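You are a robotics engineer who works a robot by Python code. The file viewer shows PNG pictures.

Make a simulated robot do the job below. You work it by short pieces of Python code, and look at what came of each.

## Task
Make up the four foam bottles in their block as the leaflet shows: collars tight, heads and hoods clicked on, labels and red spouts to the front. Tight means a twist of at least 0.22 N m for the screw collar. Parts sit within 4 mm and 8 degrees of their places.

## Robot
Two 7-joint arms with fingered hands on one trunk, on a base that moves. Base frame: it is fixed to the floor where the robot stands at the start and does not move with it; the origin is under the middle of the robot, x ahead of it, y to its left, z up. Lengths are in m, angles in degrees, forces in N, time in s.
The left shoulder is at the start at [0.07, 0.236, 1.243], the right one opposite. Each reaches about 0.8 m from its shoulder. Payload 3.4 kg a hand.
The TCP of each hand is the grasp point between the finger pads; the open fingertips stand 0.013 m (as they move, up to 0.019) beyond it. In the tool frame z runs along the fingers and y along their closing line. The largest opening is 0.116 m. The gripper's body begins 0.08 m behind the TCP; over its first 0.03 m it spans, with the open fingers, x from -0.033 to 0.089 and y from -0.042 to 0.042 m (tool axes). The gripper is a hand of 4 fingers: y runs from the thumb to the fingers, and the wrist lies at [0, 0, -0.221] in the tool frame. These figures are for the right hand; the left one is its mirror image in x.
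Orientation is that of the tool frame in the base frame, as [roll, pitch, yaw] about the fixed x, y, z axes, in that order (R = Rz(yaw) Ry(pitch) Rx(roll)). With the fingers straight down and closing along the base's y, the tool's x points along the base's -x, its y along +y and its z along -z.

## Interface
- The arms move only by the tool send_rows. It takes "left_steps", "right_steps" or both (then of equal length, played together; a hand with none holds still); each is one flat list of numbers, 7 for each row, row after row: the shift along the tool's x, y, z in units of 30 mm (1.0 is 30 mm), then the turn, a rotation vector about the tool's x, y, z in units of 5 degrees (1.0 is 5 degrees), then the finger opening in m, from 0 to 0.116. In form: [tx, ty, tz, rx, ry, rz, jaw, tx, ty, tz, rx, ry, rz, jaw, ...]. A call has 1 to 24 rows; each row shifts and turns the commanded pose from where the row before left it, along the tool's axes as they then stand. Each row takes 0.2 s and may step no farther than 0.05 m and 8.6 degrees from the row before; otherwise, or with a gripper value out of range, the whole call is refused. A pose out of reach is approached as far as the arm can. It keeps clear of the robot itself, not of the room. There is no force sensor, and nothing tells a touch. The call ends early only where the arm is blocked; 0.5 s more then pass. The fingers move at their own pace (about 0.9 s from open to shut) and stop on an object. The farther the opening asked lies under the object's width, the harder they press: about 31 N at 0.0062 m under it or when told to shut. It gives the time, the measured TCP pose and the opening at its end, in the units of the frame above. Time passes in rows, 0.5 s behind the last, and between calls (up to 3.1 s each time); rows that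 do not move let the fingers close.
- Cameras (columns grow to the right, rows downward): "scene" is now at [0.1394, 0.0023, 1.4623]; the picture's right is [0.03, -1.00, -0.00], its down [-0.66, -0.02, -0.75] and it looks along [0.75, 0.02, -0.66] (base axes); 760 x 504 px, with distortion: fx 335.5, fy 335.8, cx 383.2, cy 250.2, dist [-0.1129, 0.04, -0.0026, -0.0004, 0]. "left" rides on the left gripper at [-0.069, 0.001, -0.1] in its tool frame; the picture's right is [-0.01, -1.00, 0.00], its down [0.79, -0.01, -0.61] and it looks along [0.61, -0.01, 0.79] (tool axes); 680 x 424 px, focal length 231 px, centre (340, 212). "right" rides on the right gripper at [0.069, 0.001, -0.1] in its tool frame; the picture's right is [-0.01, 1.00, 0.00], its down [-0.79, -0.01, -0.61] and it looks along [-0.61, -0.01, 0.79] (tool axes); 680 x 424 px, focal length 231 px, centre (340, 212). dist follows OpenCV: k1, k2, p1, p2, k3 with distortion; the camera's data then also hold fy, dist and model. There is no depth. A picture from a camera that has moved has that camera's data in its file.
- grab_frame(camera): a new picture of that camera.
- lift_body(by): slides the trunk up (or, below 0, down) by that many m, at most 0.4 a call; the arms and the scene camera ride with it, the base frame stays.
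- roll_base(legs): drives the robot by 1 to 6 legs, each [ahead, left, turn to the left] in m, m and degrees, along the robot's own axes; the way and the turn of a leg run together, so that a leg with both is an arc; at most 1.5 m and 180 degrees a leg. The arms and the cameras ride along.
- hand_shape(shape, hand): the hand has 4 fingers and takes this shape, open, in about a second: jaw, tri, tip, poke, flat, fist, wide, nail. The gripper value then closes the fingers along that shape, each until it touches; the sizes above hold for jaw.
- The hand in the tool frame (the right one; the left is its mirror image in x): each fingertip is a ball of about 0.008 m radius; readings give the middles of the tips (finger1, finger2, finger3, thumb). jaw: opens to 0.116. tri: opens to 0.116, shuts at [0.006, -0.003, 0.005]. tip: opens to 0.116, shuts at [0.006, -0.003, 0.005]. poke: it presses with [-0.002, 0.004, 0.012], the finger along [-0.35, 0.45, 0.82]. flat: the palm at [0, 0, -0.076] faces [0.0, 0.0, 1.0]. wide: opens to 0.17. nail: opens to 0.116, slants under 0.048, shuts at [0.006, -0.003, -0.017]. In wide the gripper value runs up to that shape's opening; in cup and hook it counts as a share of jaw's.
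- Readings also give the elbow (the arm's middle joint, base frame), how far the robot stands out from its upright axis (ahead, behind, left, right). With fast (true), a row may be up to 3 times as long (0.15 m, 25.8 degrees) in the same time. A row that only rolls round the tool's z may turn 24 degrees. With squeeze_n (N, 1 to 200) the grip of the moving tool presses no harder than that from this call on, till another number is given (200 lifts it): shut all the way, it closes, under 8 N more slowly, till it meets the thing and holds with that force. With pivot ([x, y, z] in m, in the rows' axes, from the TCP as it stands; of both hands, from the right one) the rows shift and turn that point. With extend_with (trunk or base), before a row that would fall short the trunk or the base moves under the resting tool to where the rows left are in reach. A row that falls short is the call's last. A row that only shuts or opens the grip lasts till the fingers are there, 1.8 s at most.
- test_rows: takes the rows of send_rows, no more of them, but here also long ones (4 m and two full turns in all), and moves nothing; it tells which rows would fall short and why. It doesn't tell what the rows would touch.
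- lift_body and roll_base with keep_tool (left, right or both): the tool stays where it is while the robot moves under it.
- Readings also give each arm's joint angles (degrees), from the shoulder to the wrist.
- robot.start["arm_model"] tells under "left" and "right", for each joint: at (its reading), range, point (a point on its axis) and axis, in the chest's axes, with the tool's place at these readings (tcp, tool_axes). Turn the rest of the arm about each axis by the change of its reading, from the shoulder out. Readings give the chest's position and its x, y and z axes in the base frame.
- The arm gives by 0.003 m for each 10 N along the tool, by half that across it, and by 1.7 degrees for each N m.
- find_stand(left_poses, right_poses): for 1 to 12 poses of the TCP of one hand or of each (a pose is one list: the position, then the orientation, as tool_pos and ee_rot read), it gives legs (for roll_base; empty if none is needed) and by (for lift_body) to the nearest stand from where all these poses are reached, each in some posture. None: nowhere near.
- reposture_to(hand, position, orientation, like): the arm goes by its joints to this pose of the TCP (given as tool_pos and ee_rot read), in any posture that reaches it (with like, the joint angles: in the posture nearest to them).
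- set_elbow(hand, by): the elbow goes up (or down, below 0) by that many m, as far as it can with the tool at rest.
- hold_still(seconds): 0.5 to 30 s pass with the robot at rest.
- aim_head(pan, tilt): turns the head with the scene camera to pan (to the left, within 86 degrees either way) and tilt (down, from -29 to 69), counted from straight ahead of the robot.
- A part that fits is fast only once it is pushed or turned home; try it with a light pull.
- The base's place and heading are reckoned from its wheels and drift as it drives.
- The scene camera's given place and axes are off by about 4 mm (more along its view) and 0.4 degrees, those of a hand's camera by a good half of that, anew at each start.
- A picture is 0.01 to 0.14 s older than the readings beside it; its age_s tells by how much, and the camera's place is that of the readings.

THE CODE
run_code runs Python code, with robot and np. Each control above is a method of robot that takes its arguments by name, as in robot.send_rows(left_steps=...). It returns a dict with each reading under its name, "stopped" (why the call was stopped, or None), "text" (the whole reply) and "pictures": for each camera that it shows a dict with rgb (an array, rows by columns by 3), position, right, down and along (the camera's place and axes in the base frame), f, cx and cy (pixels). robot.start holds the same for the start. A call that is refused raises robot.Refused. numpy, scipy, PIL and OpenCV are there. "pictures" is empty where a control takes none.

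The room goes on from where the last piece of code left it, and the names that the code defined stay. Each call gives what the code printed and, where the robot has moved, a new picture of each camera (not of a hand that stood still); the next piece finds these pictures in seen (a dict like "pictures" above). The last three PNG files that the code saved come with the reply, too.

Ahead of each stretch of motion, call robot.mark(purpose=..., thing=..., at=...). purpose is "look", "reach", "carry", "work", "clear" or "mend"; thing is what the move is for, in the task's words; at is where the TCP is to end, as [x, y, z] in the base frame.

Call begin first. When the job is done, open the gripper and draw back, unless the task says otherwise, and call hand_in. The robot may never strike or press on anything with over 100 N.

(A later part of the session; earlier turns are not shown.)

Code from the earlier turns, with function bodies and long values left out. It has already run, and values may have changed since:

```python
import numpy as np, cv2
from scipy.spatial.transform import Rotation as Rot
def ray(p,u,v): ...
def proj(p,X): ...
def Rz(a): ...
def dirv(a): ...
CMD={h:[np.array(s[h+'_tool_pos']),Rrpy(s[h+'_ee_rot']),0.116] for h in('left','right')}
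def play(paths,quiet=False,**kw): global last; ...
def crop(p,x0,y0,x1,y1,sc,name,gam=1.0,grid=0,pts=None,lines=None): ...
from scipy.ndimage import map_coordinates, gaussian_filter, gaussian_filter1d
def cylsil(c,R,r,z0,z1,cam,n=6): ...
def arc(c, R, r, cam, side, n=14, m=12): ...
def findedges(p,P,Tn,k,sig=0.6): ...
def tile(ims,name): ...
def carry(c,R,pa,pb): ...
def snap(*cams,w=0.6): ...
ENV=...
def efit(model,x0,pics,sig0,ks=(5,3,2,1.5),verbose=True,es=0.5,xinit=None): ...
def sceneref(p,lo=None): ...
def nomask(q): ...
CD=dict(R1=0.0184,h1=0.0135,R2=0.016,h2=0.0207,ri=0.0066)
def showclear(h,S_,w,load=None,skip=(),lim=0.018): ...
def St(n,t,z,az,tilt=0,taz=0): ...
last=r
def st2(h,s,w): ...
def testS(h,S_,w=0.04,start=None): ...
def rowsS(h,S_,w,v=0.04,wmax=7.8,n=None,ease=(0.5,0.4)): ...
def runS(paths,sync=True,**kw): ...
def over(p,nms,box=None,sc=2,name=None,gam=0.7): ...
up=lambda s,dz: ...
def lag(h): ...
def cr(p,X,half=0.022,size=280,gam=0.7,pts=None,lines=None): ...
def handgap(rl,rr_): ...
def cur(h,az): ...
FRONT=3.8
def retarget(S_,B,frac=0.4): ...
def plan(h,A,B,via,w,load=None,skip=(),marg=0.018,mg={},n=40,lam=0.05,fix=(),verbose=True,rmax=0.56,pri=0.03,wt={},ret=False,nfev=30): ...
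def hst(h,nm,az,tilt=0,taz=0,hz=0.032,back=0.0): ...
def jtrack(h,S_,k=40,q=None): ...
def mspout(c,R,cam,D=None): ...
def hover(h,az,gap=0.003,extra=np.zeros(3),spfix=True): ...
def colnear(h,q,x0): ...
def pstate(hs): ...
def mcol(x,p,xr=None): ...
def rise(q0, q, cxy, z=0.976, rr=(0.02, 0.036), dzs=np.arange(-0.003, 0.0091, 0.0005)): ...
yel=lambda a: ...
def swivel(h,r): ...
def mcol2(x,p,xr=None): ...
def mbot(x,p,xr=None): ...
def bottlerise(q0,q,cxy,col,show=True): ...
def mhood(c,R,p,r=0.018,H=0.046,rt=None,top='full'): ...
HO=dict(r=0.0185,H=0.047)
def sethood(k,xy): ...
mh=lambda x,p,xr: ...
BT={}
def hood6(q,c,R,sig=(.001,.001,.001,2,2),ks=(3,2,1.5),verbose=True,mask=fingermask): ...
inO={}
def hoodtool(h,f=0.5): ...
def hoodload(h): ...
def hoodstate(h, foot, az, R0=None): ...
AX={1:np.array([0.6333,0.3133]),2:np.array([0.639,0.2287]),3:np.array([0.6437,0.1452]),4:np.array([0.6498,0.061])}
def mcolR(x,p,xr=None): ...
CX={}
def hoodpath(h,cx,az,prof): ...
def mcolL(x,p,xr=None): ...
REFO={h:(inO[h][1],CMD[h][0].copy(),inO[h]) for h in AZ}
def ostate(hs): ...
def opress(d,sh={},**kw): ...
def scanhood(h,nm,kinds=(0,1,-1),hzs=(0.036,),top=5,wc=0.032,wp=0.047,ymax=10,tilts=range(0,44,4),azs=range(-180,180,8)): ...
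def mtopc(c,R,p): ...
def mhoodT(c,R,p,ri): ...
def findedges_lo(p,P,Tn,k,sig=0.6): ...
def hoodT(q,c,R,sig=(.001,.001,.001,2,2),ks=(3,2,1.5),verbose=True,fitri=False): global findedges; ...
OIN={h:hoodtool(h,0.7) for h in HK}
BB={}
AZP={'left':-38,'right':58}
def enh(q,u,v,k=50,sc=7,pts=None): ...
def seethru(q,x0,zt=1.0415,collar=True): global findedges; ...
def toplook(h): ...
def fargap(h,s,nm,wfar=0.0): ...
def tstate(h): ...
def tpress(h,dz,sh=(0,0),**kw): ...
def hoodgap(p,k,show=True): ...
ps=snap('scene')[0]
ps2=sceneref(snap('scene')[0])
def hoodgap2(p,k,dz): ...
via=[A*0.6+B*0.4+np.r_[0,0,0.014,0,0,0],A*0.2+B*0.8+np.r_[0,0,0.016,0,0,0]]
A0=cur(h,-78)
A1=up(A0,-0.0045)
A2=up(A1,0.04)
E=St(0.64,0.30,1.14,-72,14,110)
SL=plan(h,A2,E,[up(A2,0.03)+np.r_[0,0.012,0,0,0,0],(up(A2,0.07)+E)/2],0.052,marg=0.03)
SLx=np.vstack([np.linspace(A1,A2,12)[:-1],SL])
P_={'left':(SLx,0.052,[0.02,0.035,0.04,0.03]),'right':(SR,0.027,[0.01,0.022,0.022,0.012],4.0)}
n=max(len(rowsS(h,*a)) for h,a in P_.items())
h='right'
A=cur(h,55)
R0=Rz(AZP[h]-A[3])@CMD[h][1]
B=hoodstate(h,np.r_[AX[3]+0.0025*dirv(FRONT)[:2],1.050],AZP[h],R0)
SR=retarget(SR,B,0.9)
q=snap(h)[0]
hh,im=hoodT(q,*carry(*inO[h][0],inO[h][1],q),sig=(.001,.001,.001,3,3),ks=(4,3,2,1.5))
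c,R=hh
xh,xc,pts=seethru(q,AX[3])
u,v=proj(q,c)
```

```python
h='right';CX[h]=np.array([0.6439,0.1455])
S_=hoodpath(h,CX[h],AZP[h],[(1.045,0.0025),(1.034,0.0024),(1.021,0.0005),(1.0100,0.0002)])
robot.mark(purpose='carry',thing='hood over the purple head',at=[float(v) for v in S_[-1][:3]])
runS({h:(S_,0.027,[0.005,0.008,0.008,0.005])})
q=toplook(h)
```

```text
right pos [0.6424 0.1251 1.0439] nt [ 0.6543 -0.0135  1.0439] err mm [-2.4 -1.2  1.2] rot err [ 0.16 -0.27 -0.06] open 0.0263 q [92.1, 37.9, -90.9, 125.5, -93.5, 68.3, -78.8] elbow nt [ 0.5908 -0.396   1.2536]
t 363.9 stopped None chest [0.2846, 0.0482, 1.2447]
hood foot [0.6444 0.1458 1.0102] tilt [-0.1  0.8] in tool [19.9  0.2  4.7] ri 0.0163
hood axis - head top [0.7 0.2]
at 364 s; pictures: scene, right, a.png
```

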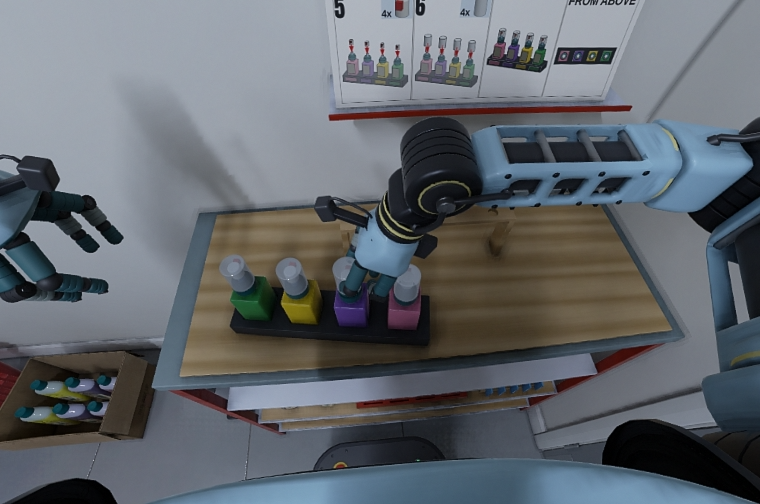

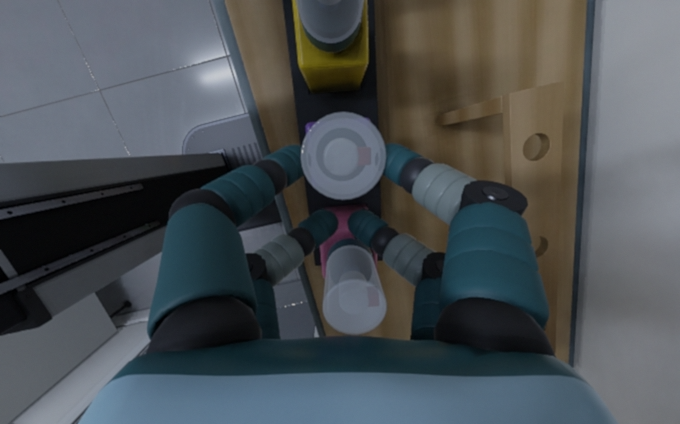

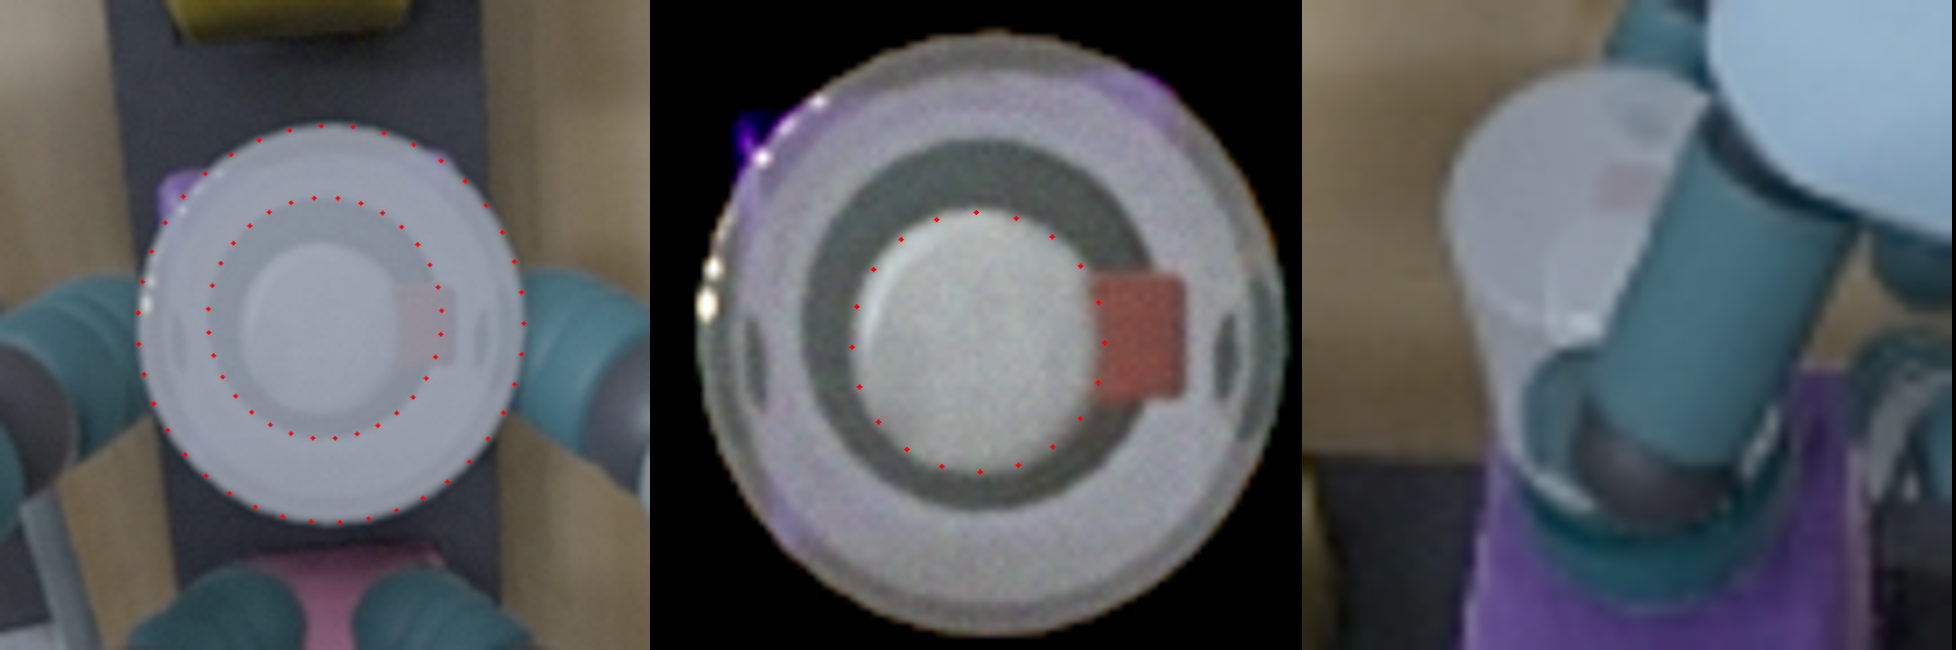

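```python
h='right';REFO[h]=(inO[h][1],CMD[h][0].copy(),inO[h])
robot.mark(purpose='work',thing='press the hood onto the purple collar',at=[float(v) for v in CMD[h][0]-[0,0,0.019]])
q=tpress(h,[0.0015,0.003,0.003,0.002],(-0.0006,-0.0001))
```

```text
right cmd [-0.6 -0.1 -9.5] seen [-1.3 -0.3 -9.4] reading err [-2.1 -1.5 -0. ] force ~0 N
hood foot [0.6433 0.1456 1.001 ] tilt [-0.6  0.6] in tool [19.9  0.1  4.6] ri 0.0163
at 365 s; pictures: scene, right, a.png
```

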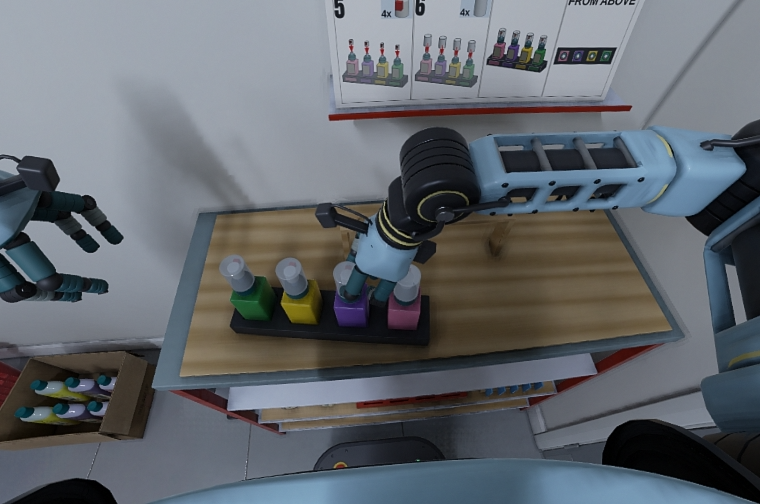

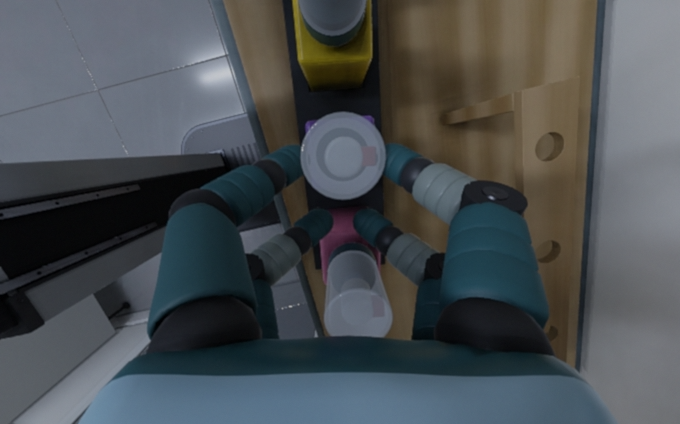

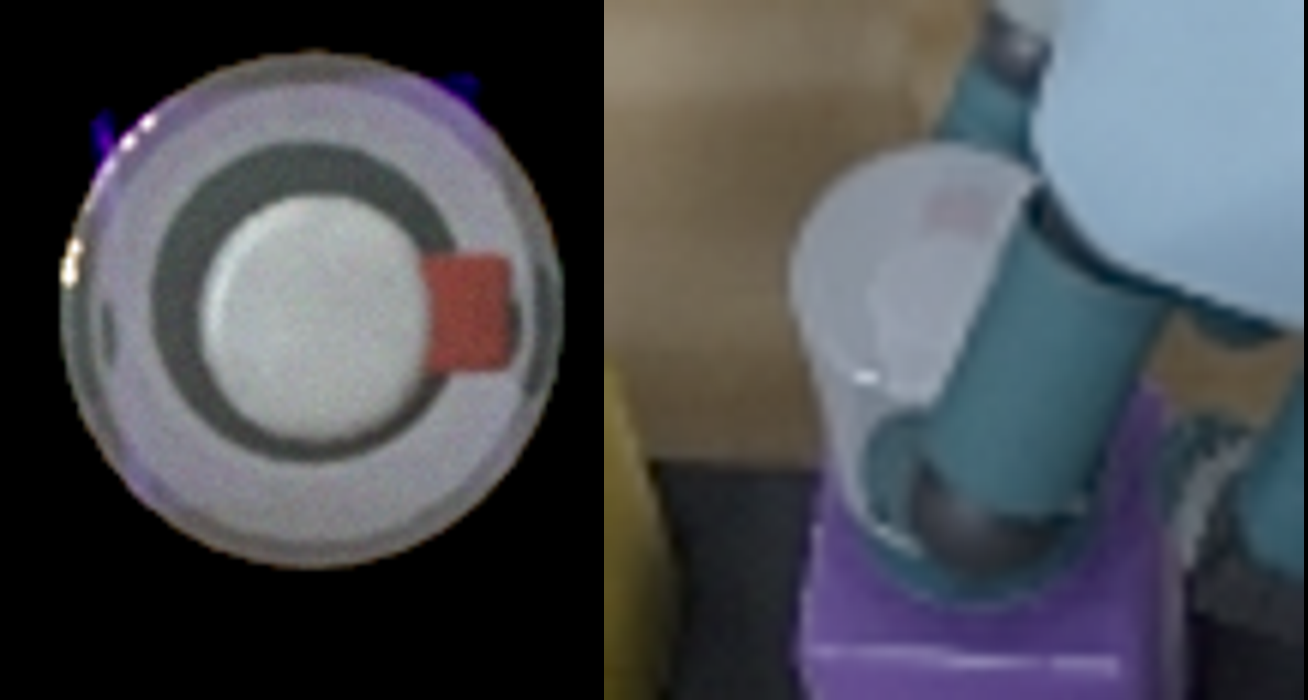

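```python
q=tpress(h,[0.003,0.003,0.003],(0.0003,-0.0004),squeeze_n=26);psb=snap('scene')[0]
```

```text
right cmd [ -0.3  -0.5 -18.5] seen [ -1.   -0.6 -13.3] reading err [-1.2 -1.   5.5] force ~18 N
hood foot [0.6438 0.1453 1.0003] tilt [-0.1  0.2] in tool [20.8  0.7  1.6] ri 0.0163
at 366 s; pictures: scene, right, a.png
```

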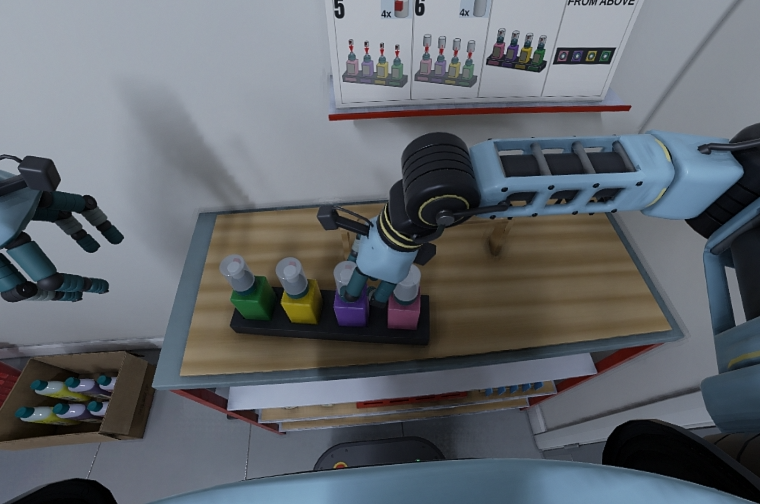

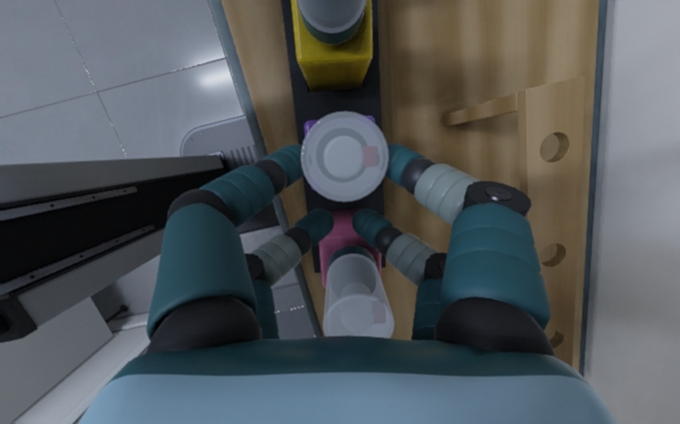

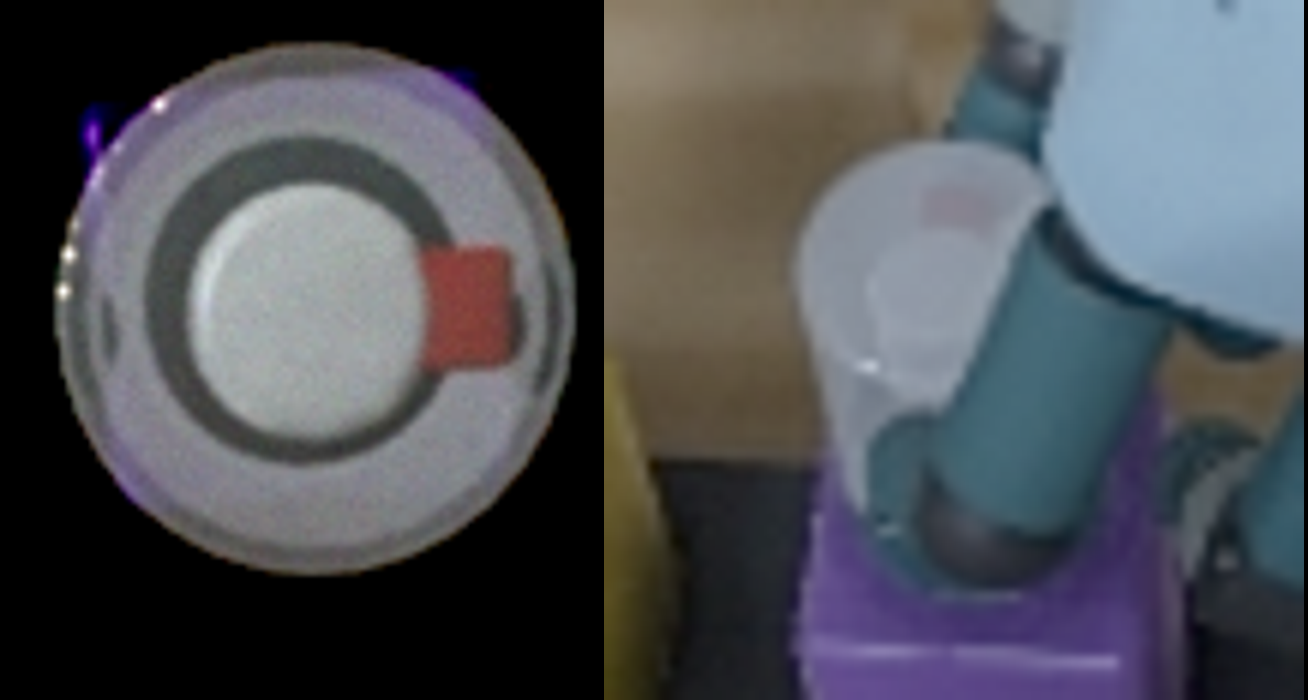

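```python
robot.mark(purpose='work',thing='hood on the purple bottle (light pull to check the click)',at=[float(v) for v in CMD[h][0]+[0,0,0.012]])
q=tpress(h,[-0.005,-0.004,-0.0035],(0,0.0003));ps=snap('scene')[0]
tile([cr(p,np.r_[BT[3][:2],0.98],half=0.06,size=600) for p in(psb,ps)],'b.png')
```

```text
right cmd [-0.3 -0.2 -6. ] seen [-1.2  0.2 -6.2] reading err [-2.7 -1.   0.3] force ~-1 N
hood foot [0.6433 0.146  1.0076] tilt [-0.4  0.6] in tool [21.1  0.3  1.2] ri 0.0163
at 368 s; pictures: scene, right, a.png, b.png
```

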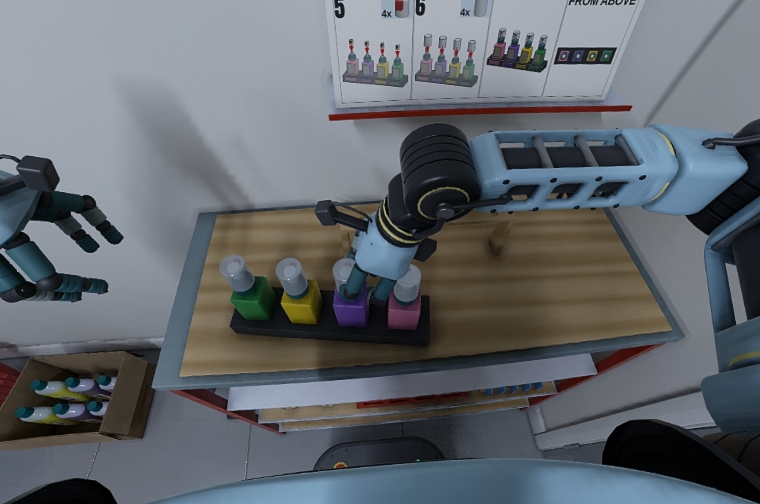

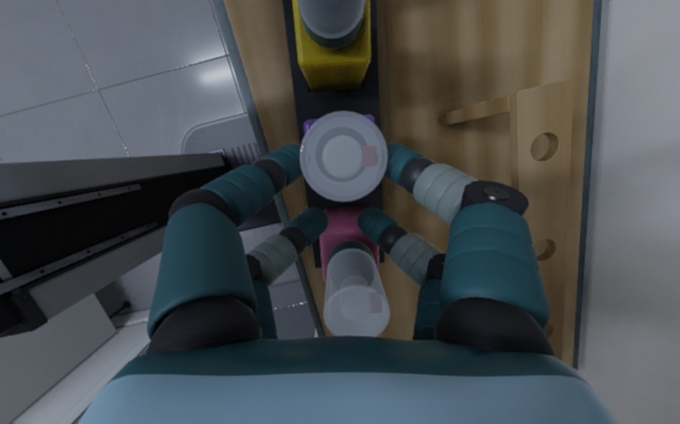

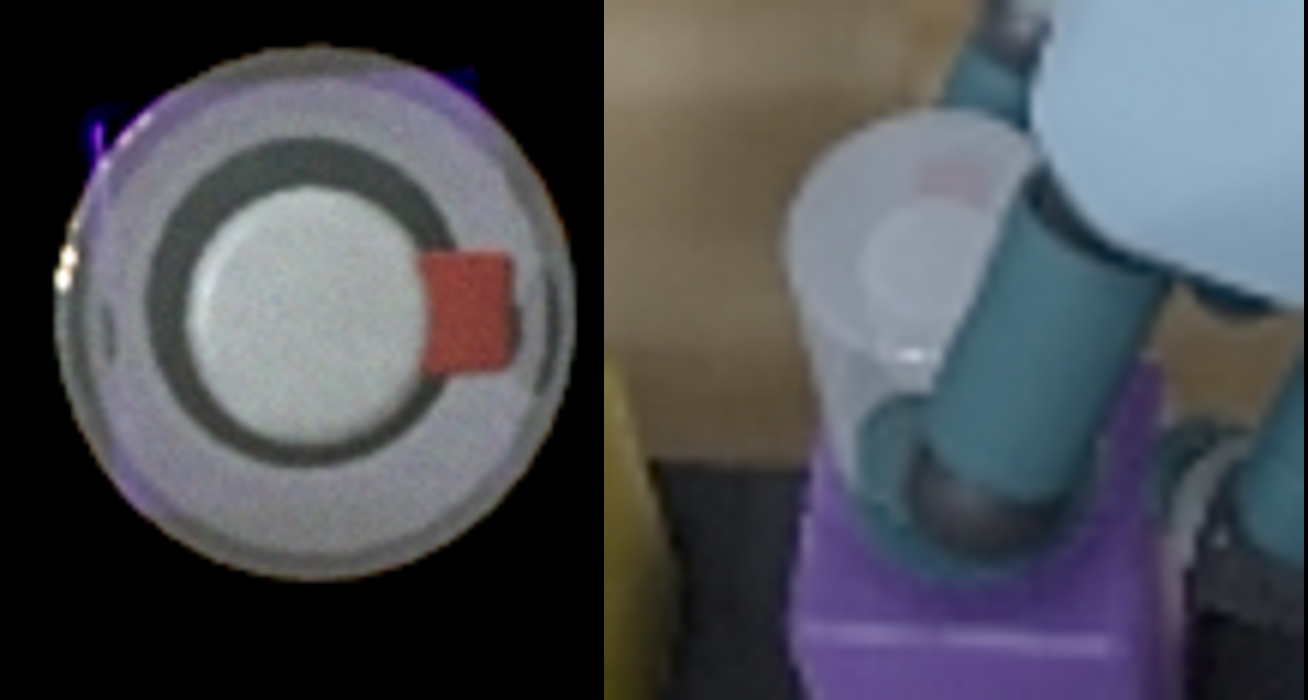

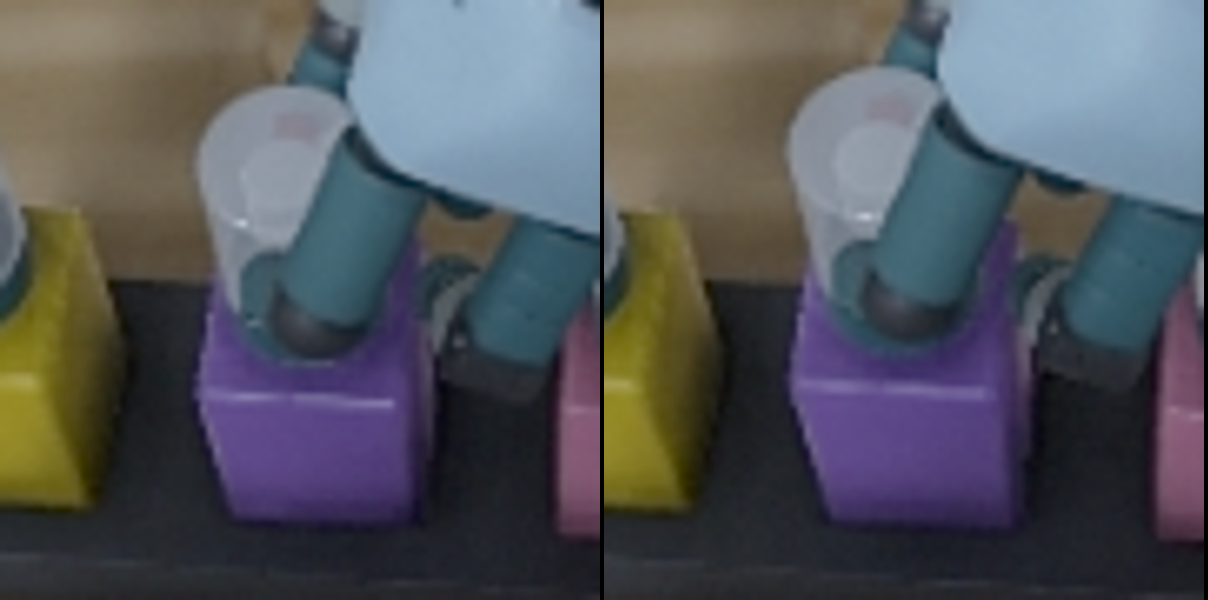

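```python
ENV['O3']=[('cyl',np.r_[AX[3],1.023],0.0185,0.0237)]
h='right';A0=cur(h,90);A1=up(A0,-0.0068);A2=up(A1,0.04);E=St(0.65,-0.21,1.14,85,14,265)
SR=plan(h,A2,E,[up(A2,0.03)+np.r_[0,-0.012,0,0,0,0],(up(A2,0.07)+E)/2],0.052,marg=0.03);SRx=np.vstack([np.linspace(A1,A2,12)[:-1],SR]);showclear(h,SRx,0.052,lim=0.04);Q=jtrack(h,SRx)
robot.mark(purpose='clear',thing='hood on the purple bottle',at=[float(x) for x in E[:3]])
play({h:[list(st2(h,up(A1,0.003),0.027)),list(st2(h,A1,0.027)),list(st2(h,A1,0.052))]},quiet=True);print(last['right_opening'])
runS({h:(SRx,0.052,[0.02,0.035,0.04,0.03])})
ps=snap('scene')[0];ps2=sceneref(ps)
tile([hoodgap(ps2,k) for k in(1,2,3,4)],'a.png');crop(ps,210,240,440,355,7,'b.png',0.8);
```

```text
right clear: all free | reach max 0.324
right clear: O3/tip 7@0, H3/tip 10@0, O3/finger 10@0, H3/finger 14@0, P3/tip 21@0, C3/tip 23@0, P3/finger 27@0, O4/finger 28@0, O4/tip 30@15, H4/finger 32@0, purple/tip 33@0, C3/finger 34@0, C4/tip 35@0, H4/tip 37@17, C4/finger 37@0 | reach max 0.324
right q min [  90.   38.  -92.  124.  -95.   67. -102.] max [102.  72. -79. 130. -70.  91. -80.] end [ 102.   72.  -79.  129.  -70.   91. -102.] elbow t [-0.5   -0.393] z min 1.245 err 0.0001
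0.0516
right pos [ 0.6782 -0.0689  1.14  ] nt [ 0.6483 -0.2107  1.14  ] err mm [-1.5 -1.   0. ] rot err [ 0.18 -0.21  0.15] open 0.0519 q [99.6, 72.7, -76.8, 130.8, -70.2, 90.8, -101.9] elbow nt [ 0.4626 -0.5029  1.2707]
t 371.8 stopped None chest [0.2858, 0.0473, 1.2452]
cam corr scene [-0.  -0.2  2.2] [ 0.02 -0.01 -0.02]
1 axis [0.6314 0.3135] collar foot z 0.9859 hood foot over it 13.5 mm tilt [-0.2 -0.4]
2 axis [0.6367 0.2289] collar foot z 0.9860 hood foot over it 13.8 mm tilt [-0.1 -0.3]
3 axis [0.6419 0.1444] collar foot z 0.9860 hood foot over it 13.0 mm tilt [-0.1 -0.2]
4 axis [0.6478 0.0603] collar foot z 0.9859 hood foot over it 14.0 mm tilt [ 0.1 -0.3]
at 372 s; pictures: scene, right, a.png, b.png
```

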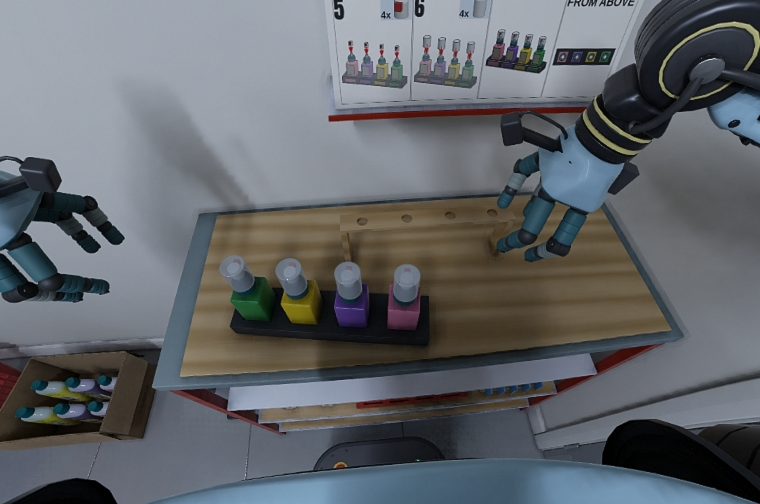

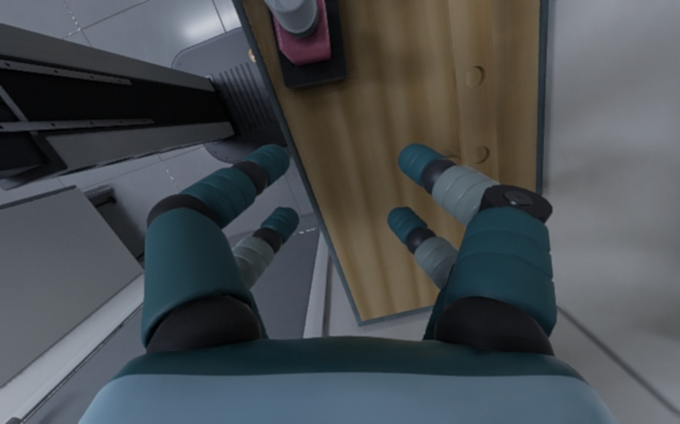

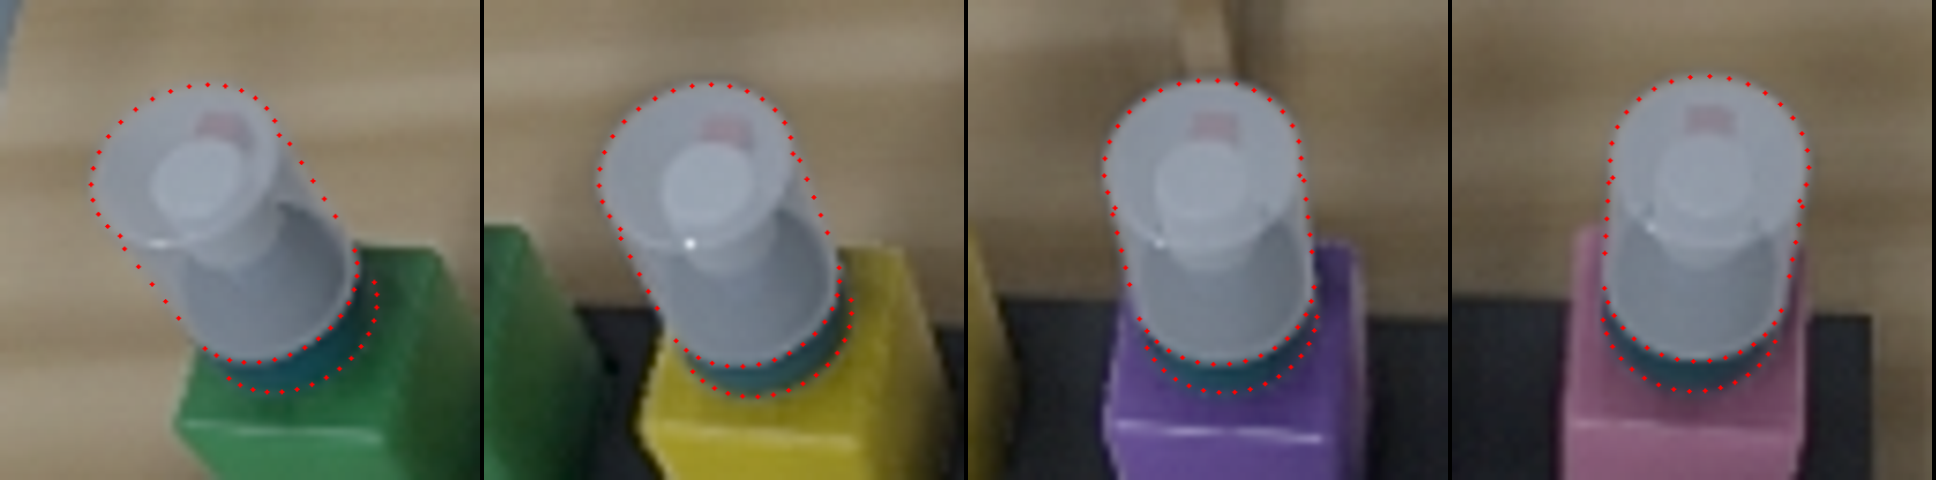

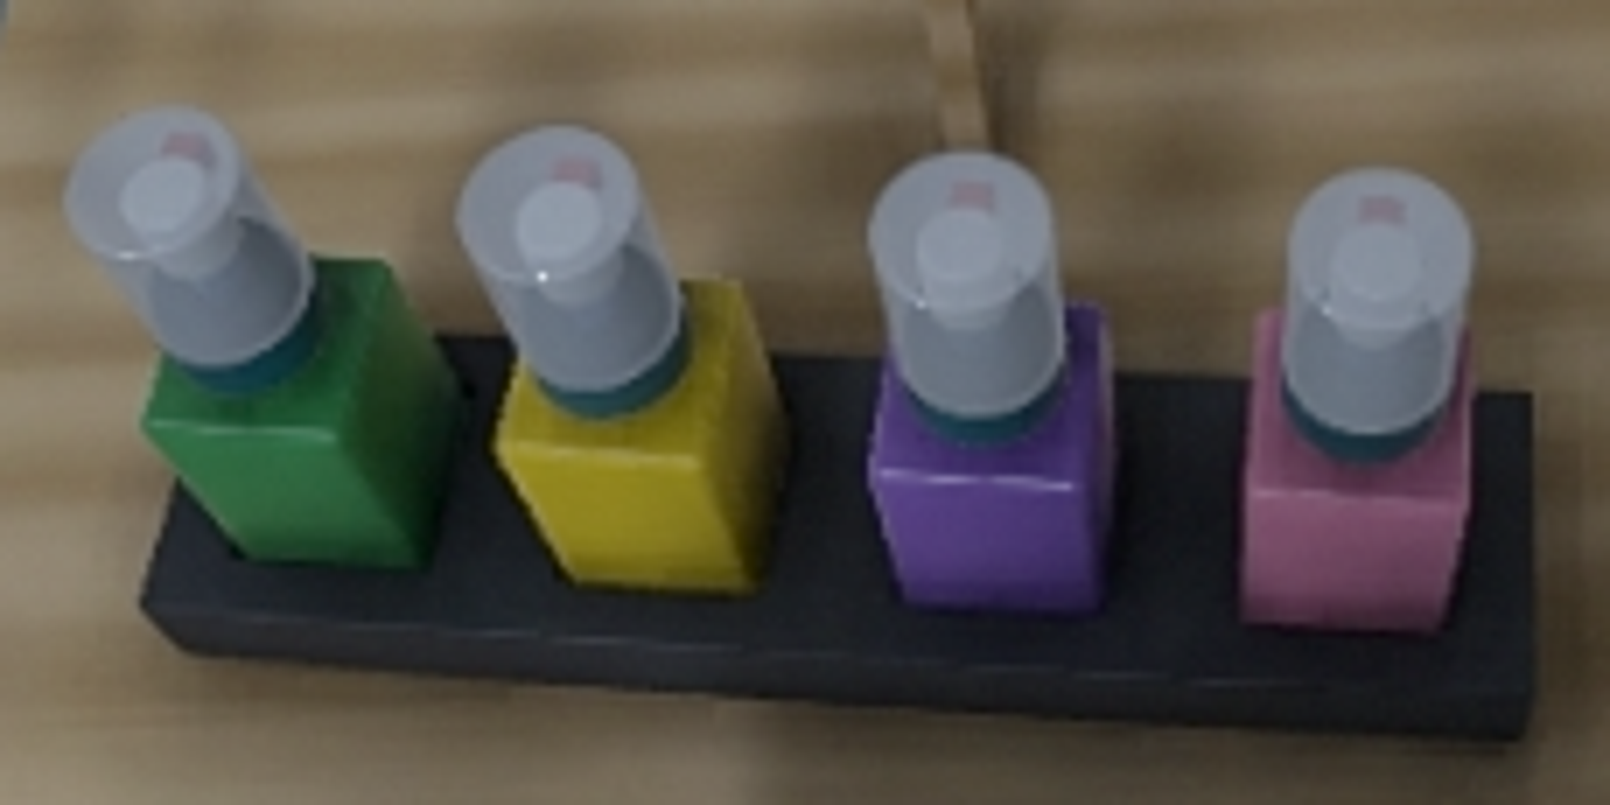

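```python
a=ps2['rgb'].astype(float);red=cv2.GaussianBlur(a[...,0]-0.5*(a[...,1]+a[...,2]),(0,0),0.6)
for k in(1,2,3,4):
    def md(x,p,xr):
        cam=p['position'];I=np.eye(3);b=x[:3];f=b+[0,0,0.0136]
        return [arc(b,I,CD['R1'],cam,1,16,15),arc(f,I,HO['r'],cam,1,16,15),arc(f+[0,0,HO['H']],I,HO['r'],cam,-1,20,-20)]+cylsil(f,I,HO['r'],0.005,0.04,cam,5)
    x=efit(md,np.r_[BT[k][:2],0.986],[nomask(ps2)],[.002,.002,.005],ks=(3,2,1.5,1),verbose=False)
    u,v=proj(ps2,np.r_[x[:2],1.038]+0.012*dirv(FRONT));yy,xx=np.mgrid[:a.shape[0],:a.shape[1]];m=(xx-u)**2+(yy-v)**2<36
    w=np.clip(red-np.percentile(red[m],35)-3,0,None)*m;uu,vv=(w*xx).sum()/w.sum(),(w*yy).sum()/w.sum()
    o_,d_=ray(ps2,uu,vv);X=o_+d_*(1.039-o_[2])/d_[2];dd=X[:2]-x[:2]
    print(k,'axis',np.round(x[:2],4),'collar foot z %.4f'%x[2],'spout heading - front %.1f'%(np.degrees(np.arctan2(dd[1],dd[0]))-FRONT),'r %.4f'%np.linalg.norm(dd))
over(ps2,['rack','block'],box=(150,170,700,400),sc=3,name='a.png');print(last['left_opening'],last['right_opening'])
```

```text
1 axis [0.6314 0.3139] collar foot z 0.9853 spout heading - front -0.5 r 0.0146
2 axis [0.6367 0.2291] collar foot z 0.9858 spout heading - front -5.4 r 0.0132
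3 axis [0.6422 0.1445] collar foot z 0.9848 spout heading - front -1.1 r 0.0130
4 axis [0.6481 0.0603] collar foot z 0.9853 spout heading - front -0.6 r 0.0140
0.0521 0.0519
at 372 s; pictures: a.png
```

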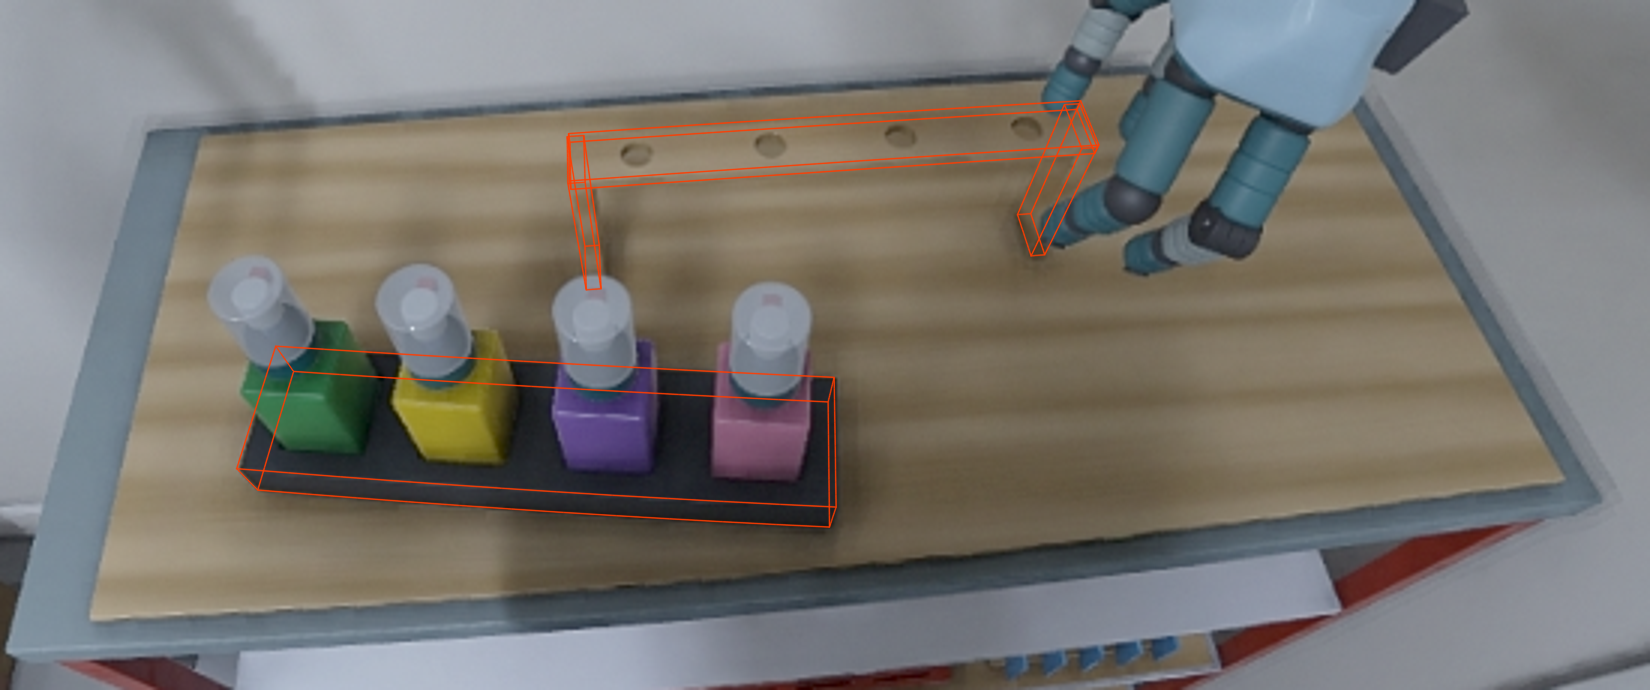

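```python
for h,k in(('left',2),('right',3)):
    (c,R),q=inO[h];a=q['rgb'].astype(float);z=c[2]+0.041;xh,_,_=seethru(q,c[:2],zt=z,collar=False)
    red=cv2.GaussianBlur(a[...,0]-0.5*(a[...,1]+a[...,2]),(0,0),0.6);u,v=proj(q,np.r_[xh,z-0.002]+0.012*dirv(FRONT));yy,xx=np.mgrid[:a.shape[0],:a.shape[1]];m=(xx-u)**2+(yy-v)**2<16**2
    th=(np.percentile(red[m],90)+np.percentile(red[m],20))/2;w=(red>th)&m;o_,d_=ray(q,xx[w].mean(),yy[w].mean());X=o_+d_*(z-0.002-o_[2])/d_[2];dd=X[:2]-xh
    print(k,'spout heading - front %.1f'%(np.degrees(np.arctan2(dd[1],dd[0]))-FRONT),'r %.4f'%np.linalg.norm(dd),w.sum())
```

```text
2 spout heading - front -13.4 r 0.0123 257
3 spout heading - front -2.3 r 0.0119 279
at 372 s; pictures: none, as the robot has not moved
```

```python
ims=[]
def spoutfit(q,c,zoff=0.041):
    global findedges
    a=q['rgb'].astype(float);z=c[2]+zoff;xh,_,pts=seethru(q,c[:2],zt=z,collar=False)
    red=cv2.GaussianBlur(a[...,0]-a[...,1],(0,0),0.6);u,v=proj(q,np.r_[xh,z-0.002]+0.012*dirv(FRONT));yy,xx=np.mgrid[:a.shape[0],:a.shape[1]];m=(xx-u)**2+(yy-v)**2<16**2
    th=(np.percentile(red[m],90)+np.percentile(red[m],30))/2;w=(red>th)&m;o_,d_=ray(q,xx[w].mean(),yy[w].mean());X=o_+d_*(z-0.002-o_[2])/d_[2];dd=X[:2]-xh
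    print('spout heading - front %.1f'%(np.degrees(np.arctan2(dd[1],dd[0]))-FRONT),'r %.4f'%np.linalg.norm(dd),w.sum())
    # view from straight above, front up, at the spout's height
    g=np.arange(-0.022,0.02201,0.0001);Xg,Yg=np.meshgrid(g,g);P=np.c_[-Yg.ravel(),-Xg.ravel(),0*Xg.ravel()]@Rz(FRONT).T+np.r_[xh,z-0.001];uv=proj(q,P)
    im=np.stack([map_coordinates(a[...,ch],[uv[:,1],uv[:,0]],order=3) for ch in range(3)],-1).reshape(len(g),len(g),3);mu=im[120:320,120:320].mean((0,1));im=np.clip((im-mu)*4+128,0,255).astype(np.uint8).copy()
    cv2.line(im,(220,0),(220,440),(0,255,255),1)
    for s in(-8,8): cv2.line(im,(220,220),(int(220+200*np.sin(np.radians(s))),int(220-200*np.cos(np.radians(s)))),(0,120,255),1)
    return cv2.resize(im,(640,640))
for h in('left','right'): ims.append(spoutfit(inO[h][1],inO[h][0][0]))
ims.insert(0,spoutfit(REFO['left'][0],REFO['left'][2][0][0],0.0312))
tile(ims,'a.png')
a=ps2['rgb'].astype(float);red=cv2.GaussianBlur(a[...,0]-a[...,1],(0,0),0.6)
for k,xy in((1,(0.6314,0.3139)),(2,(0.6367,0.2291)),(3,(0.6422,0.1445)),(4,(0.6481,0.0603))):
    u,v=proj(ps2,np.r_[xy,1.038]+0.012*dirv(FRONT));yy,xx=np.mgrid[:a.shape[0],:a.shape[1]];m=(xx-u)**2+(yy-v)**2<36
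    w=np.clip(red-np.percentile(red[m],35)-3,0,None)*m;o_,d_=ray(ps2,(w*xx).sum()/w.sum(),(w*yy).sum()/w.sum());X=o_+d_*(1.038-o_[2])/d_[2];dd=X[:2]-xy
    print(k,'scene: spout heading - front %.1f'%(np.degrees(np.arctan2(dd[1],dd[0]))-FRONT))
```

```text
spout heading - front -13.4 r 0.0123 257
spout heading - front -2.3 r 0.0119 278
spout heading - front -5.0 r 0.0118 218
1 scene: spout heading - front 1.2
2 scene: spout heading - front -3.9
3 scene: spout heading - front 0.0
4 scene: spout heading - front -0.7
at 372 s; pictures: a.png
```

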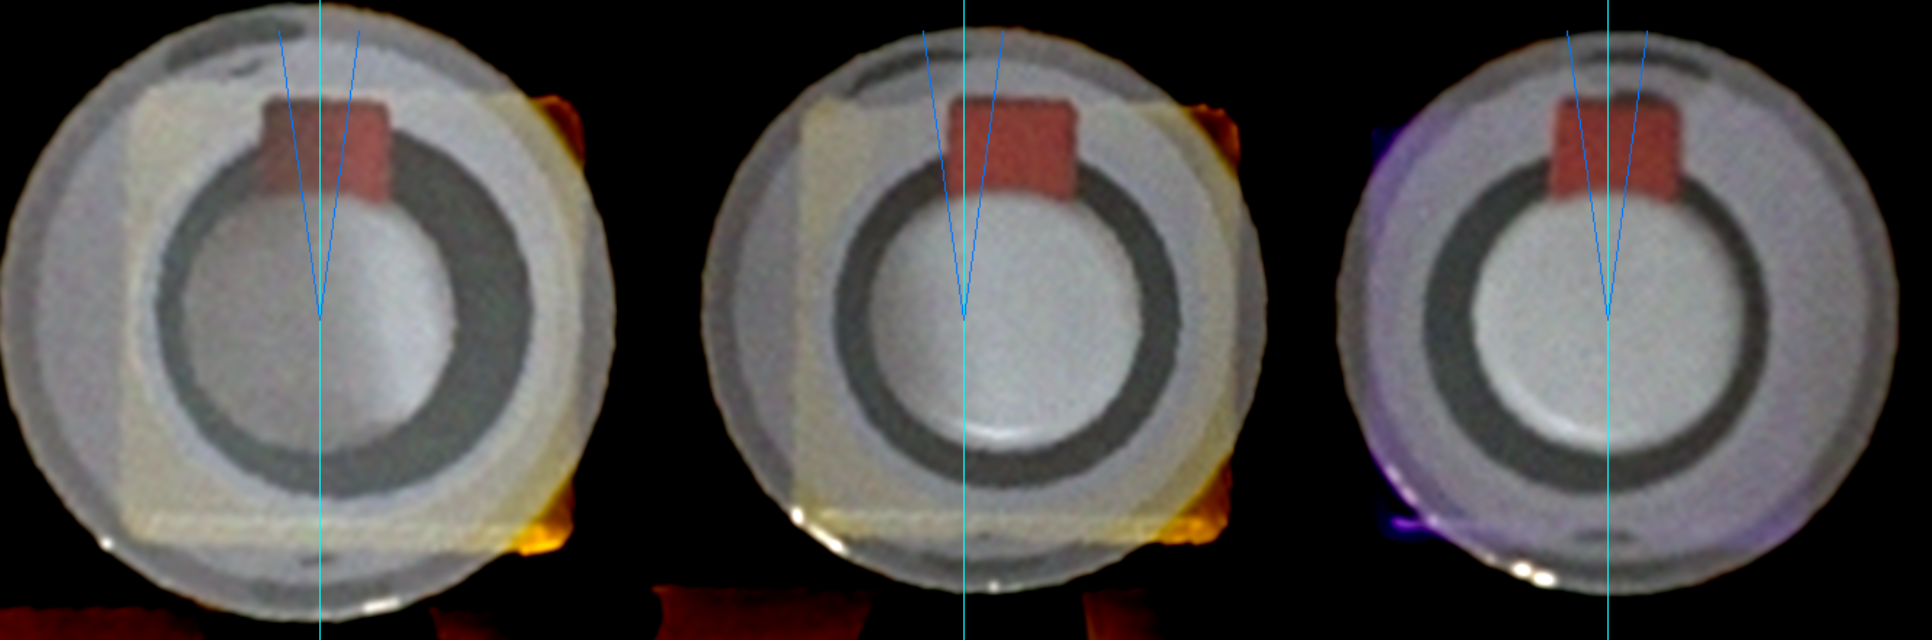

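Request:
hand_in()

```text
Handed in.
```

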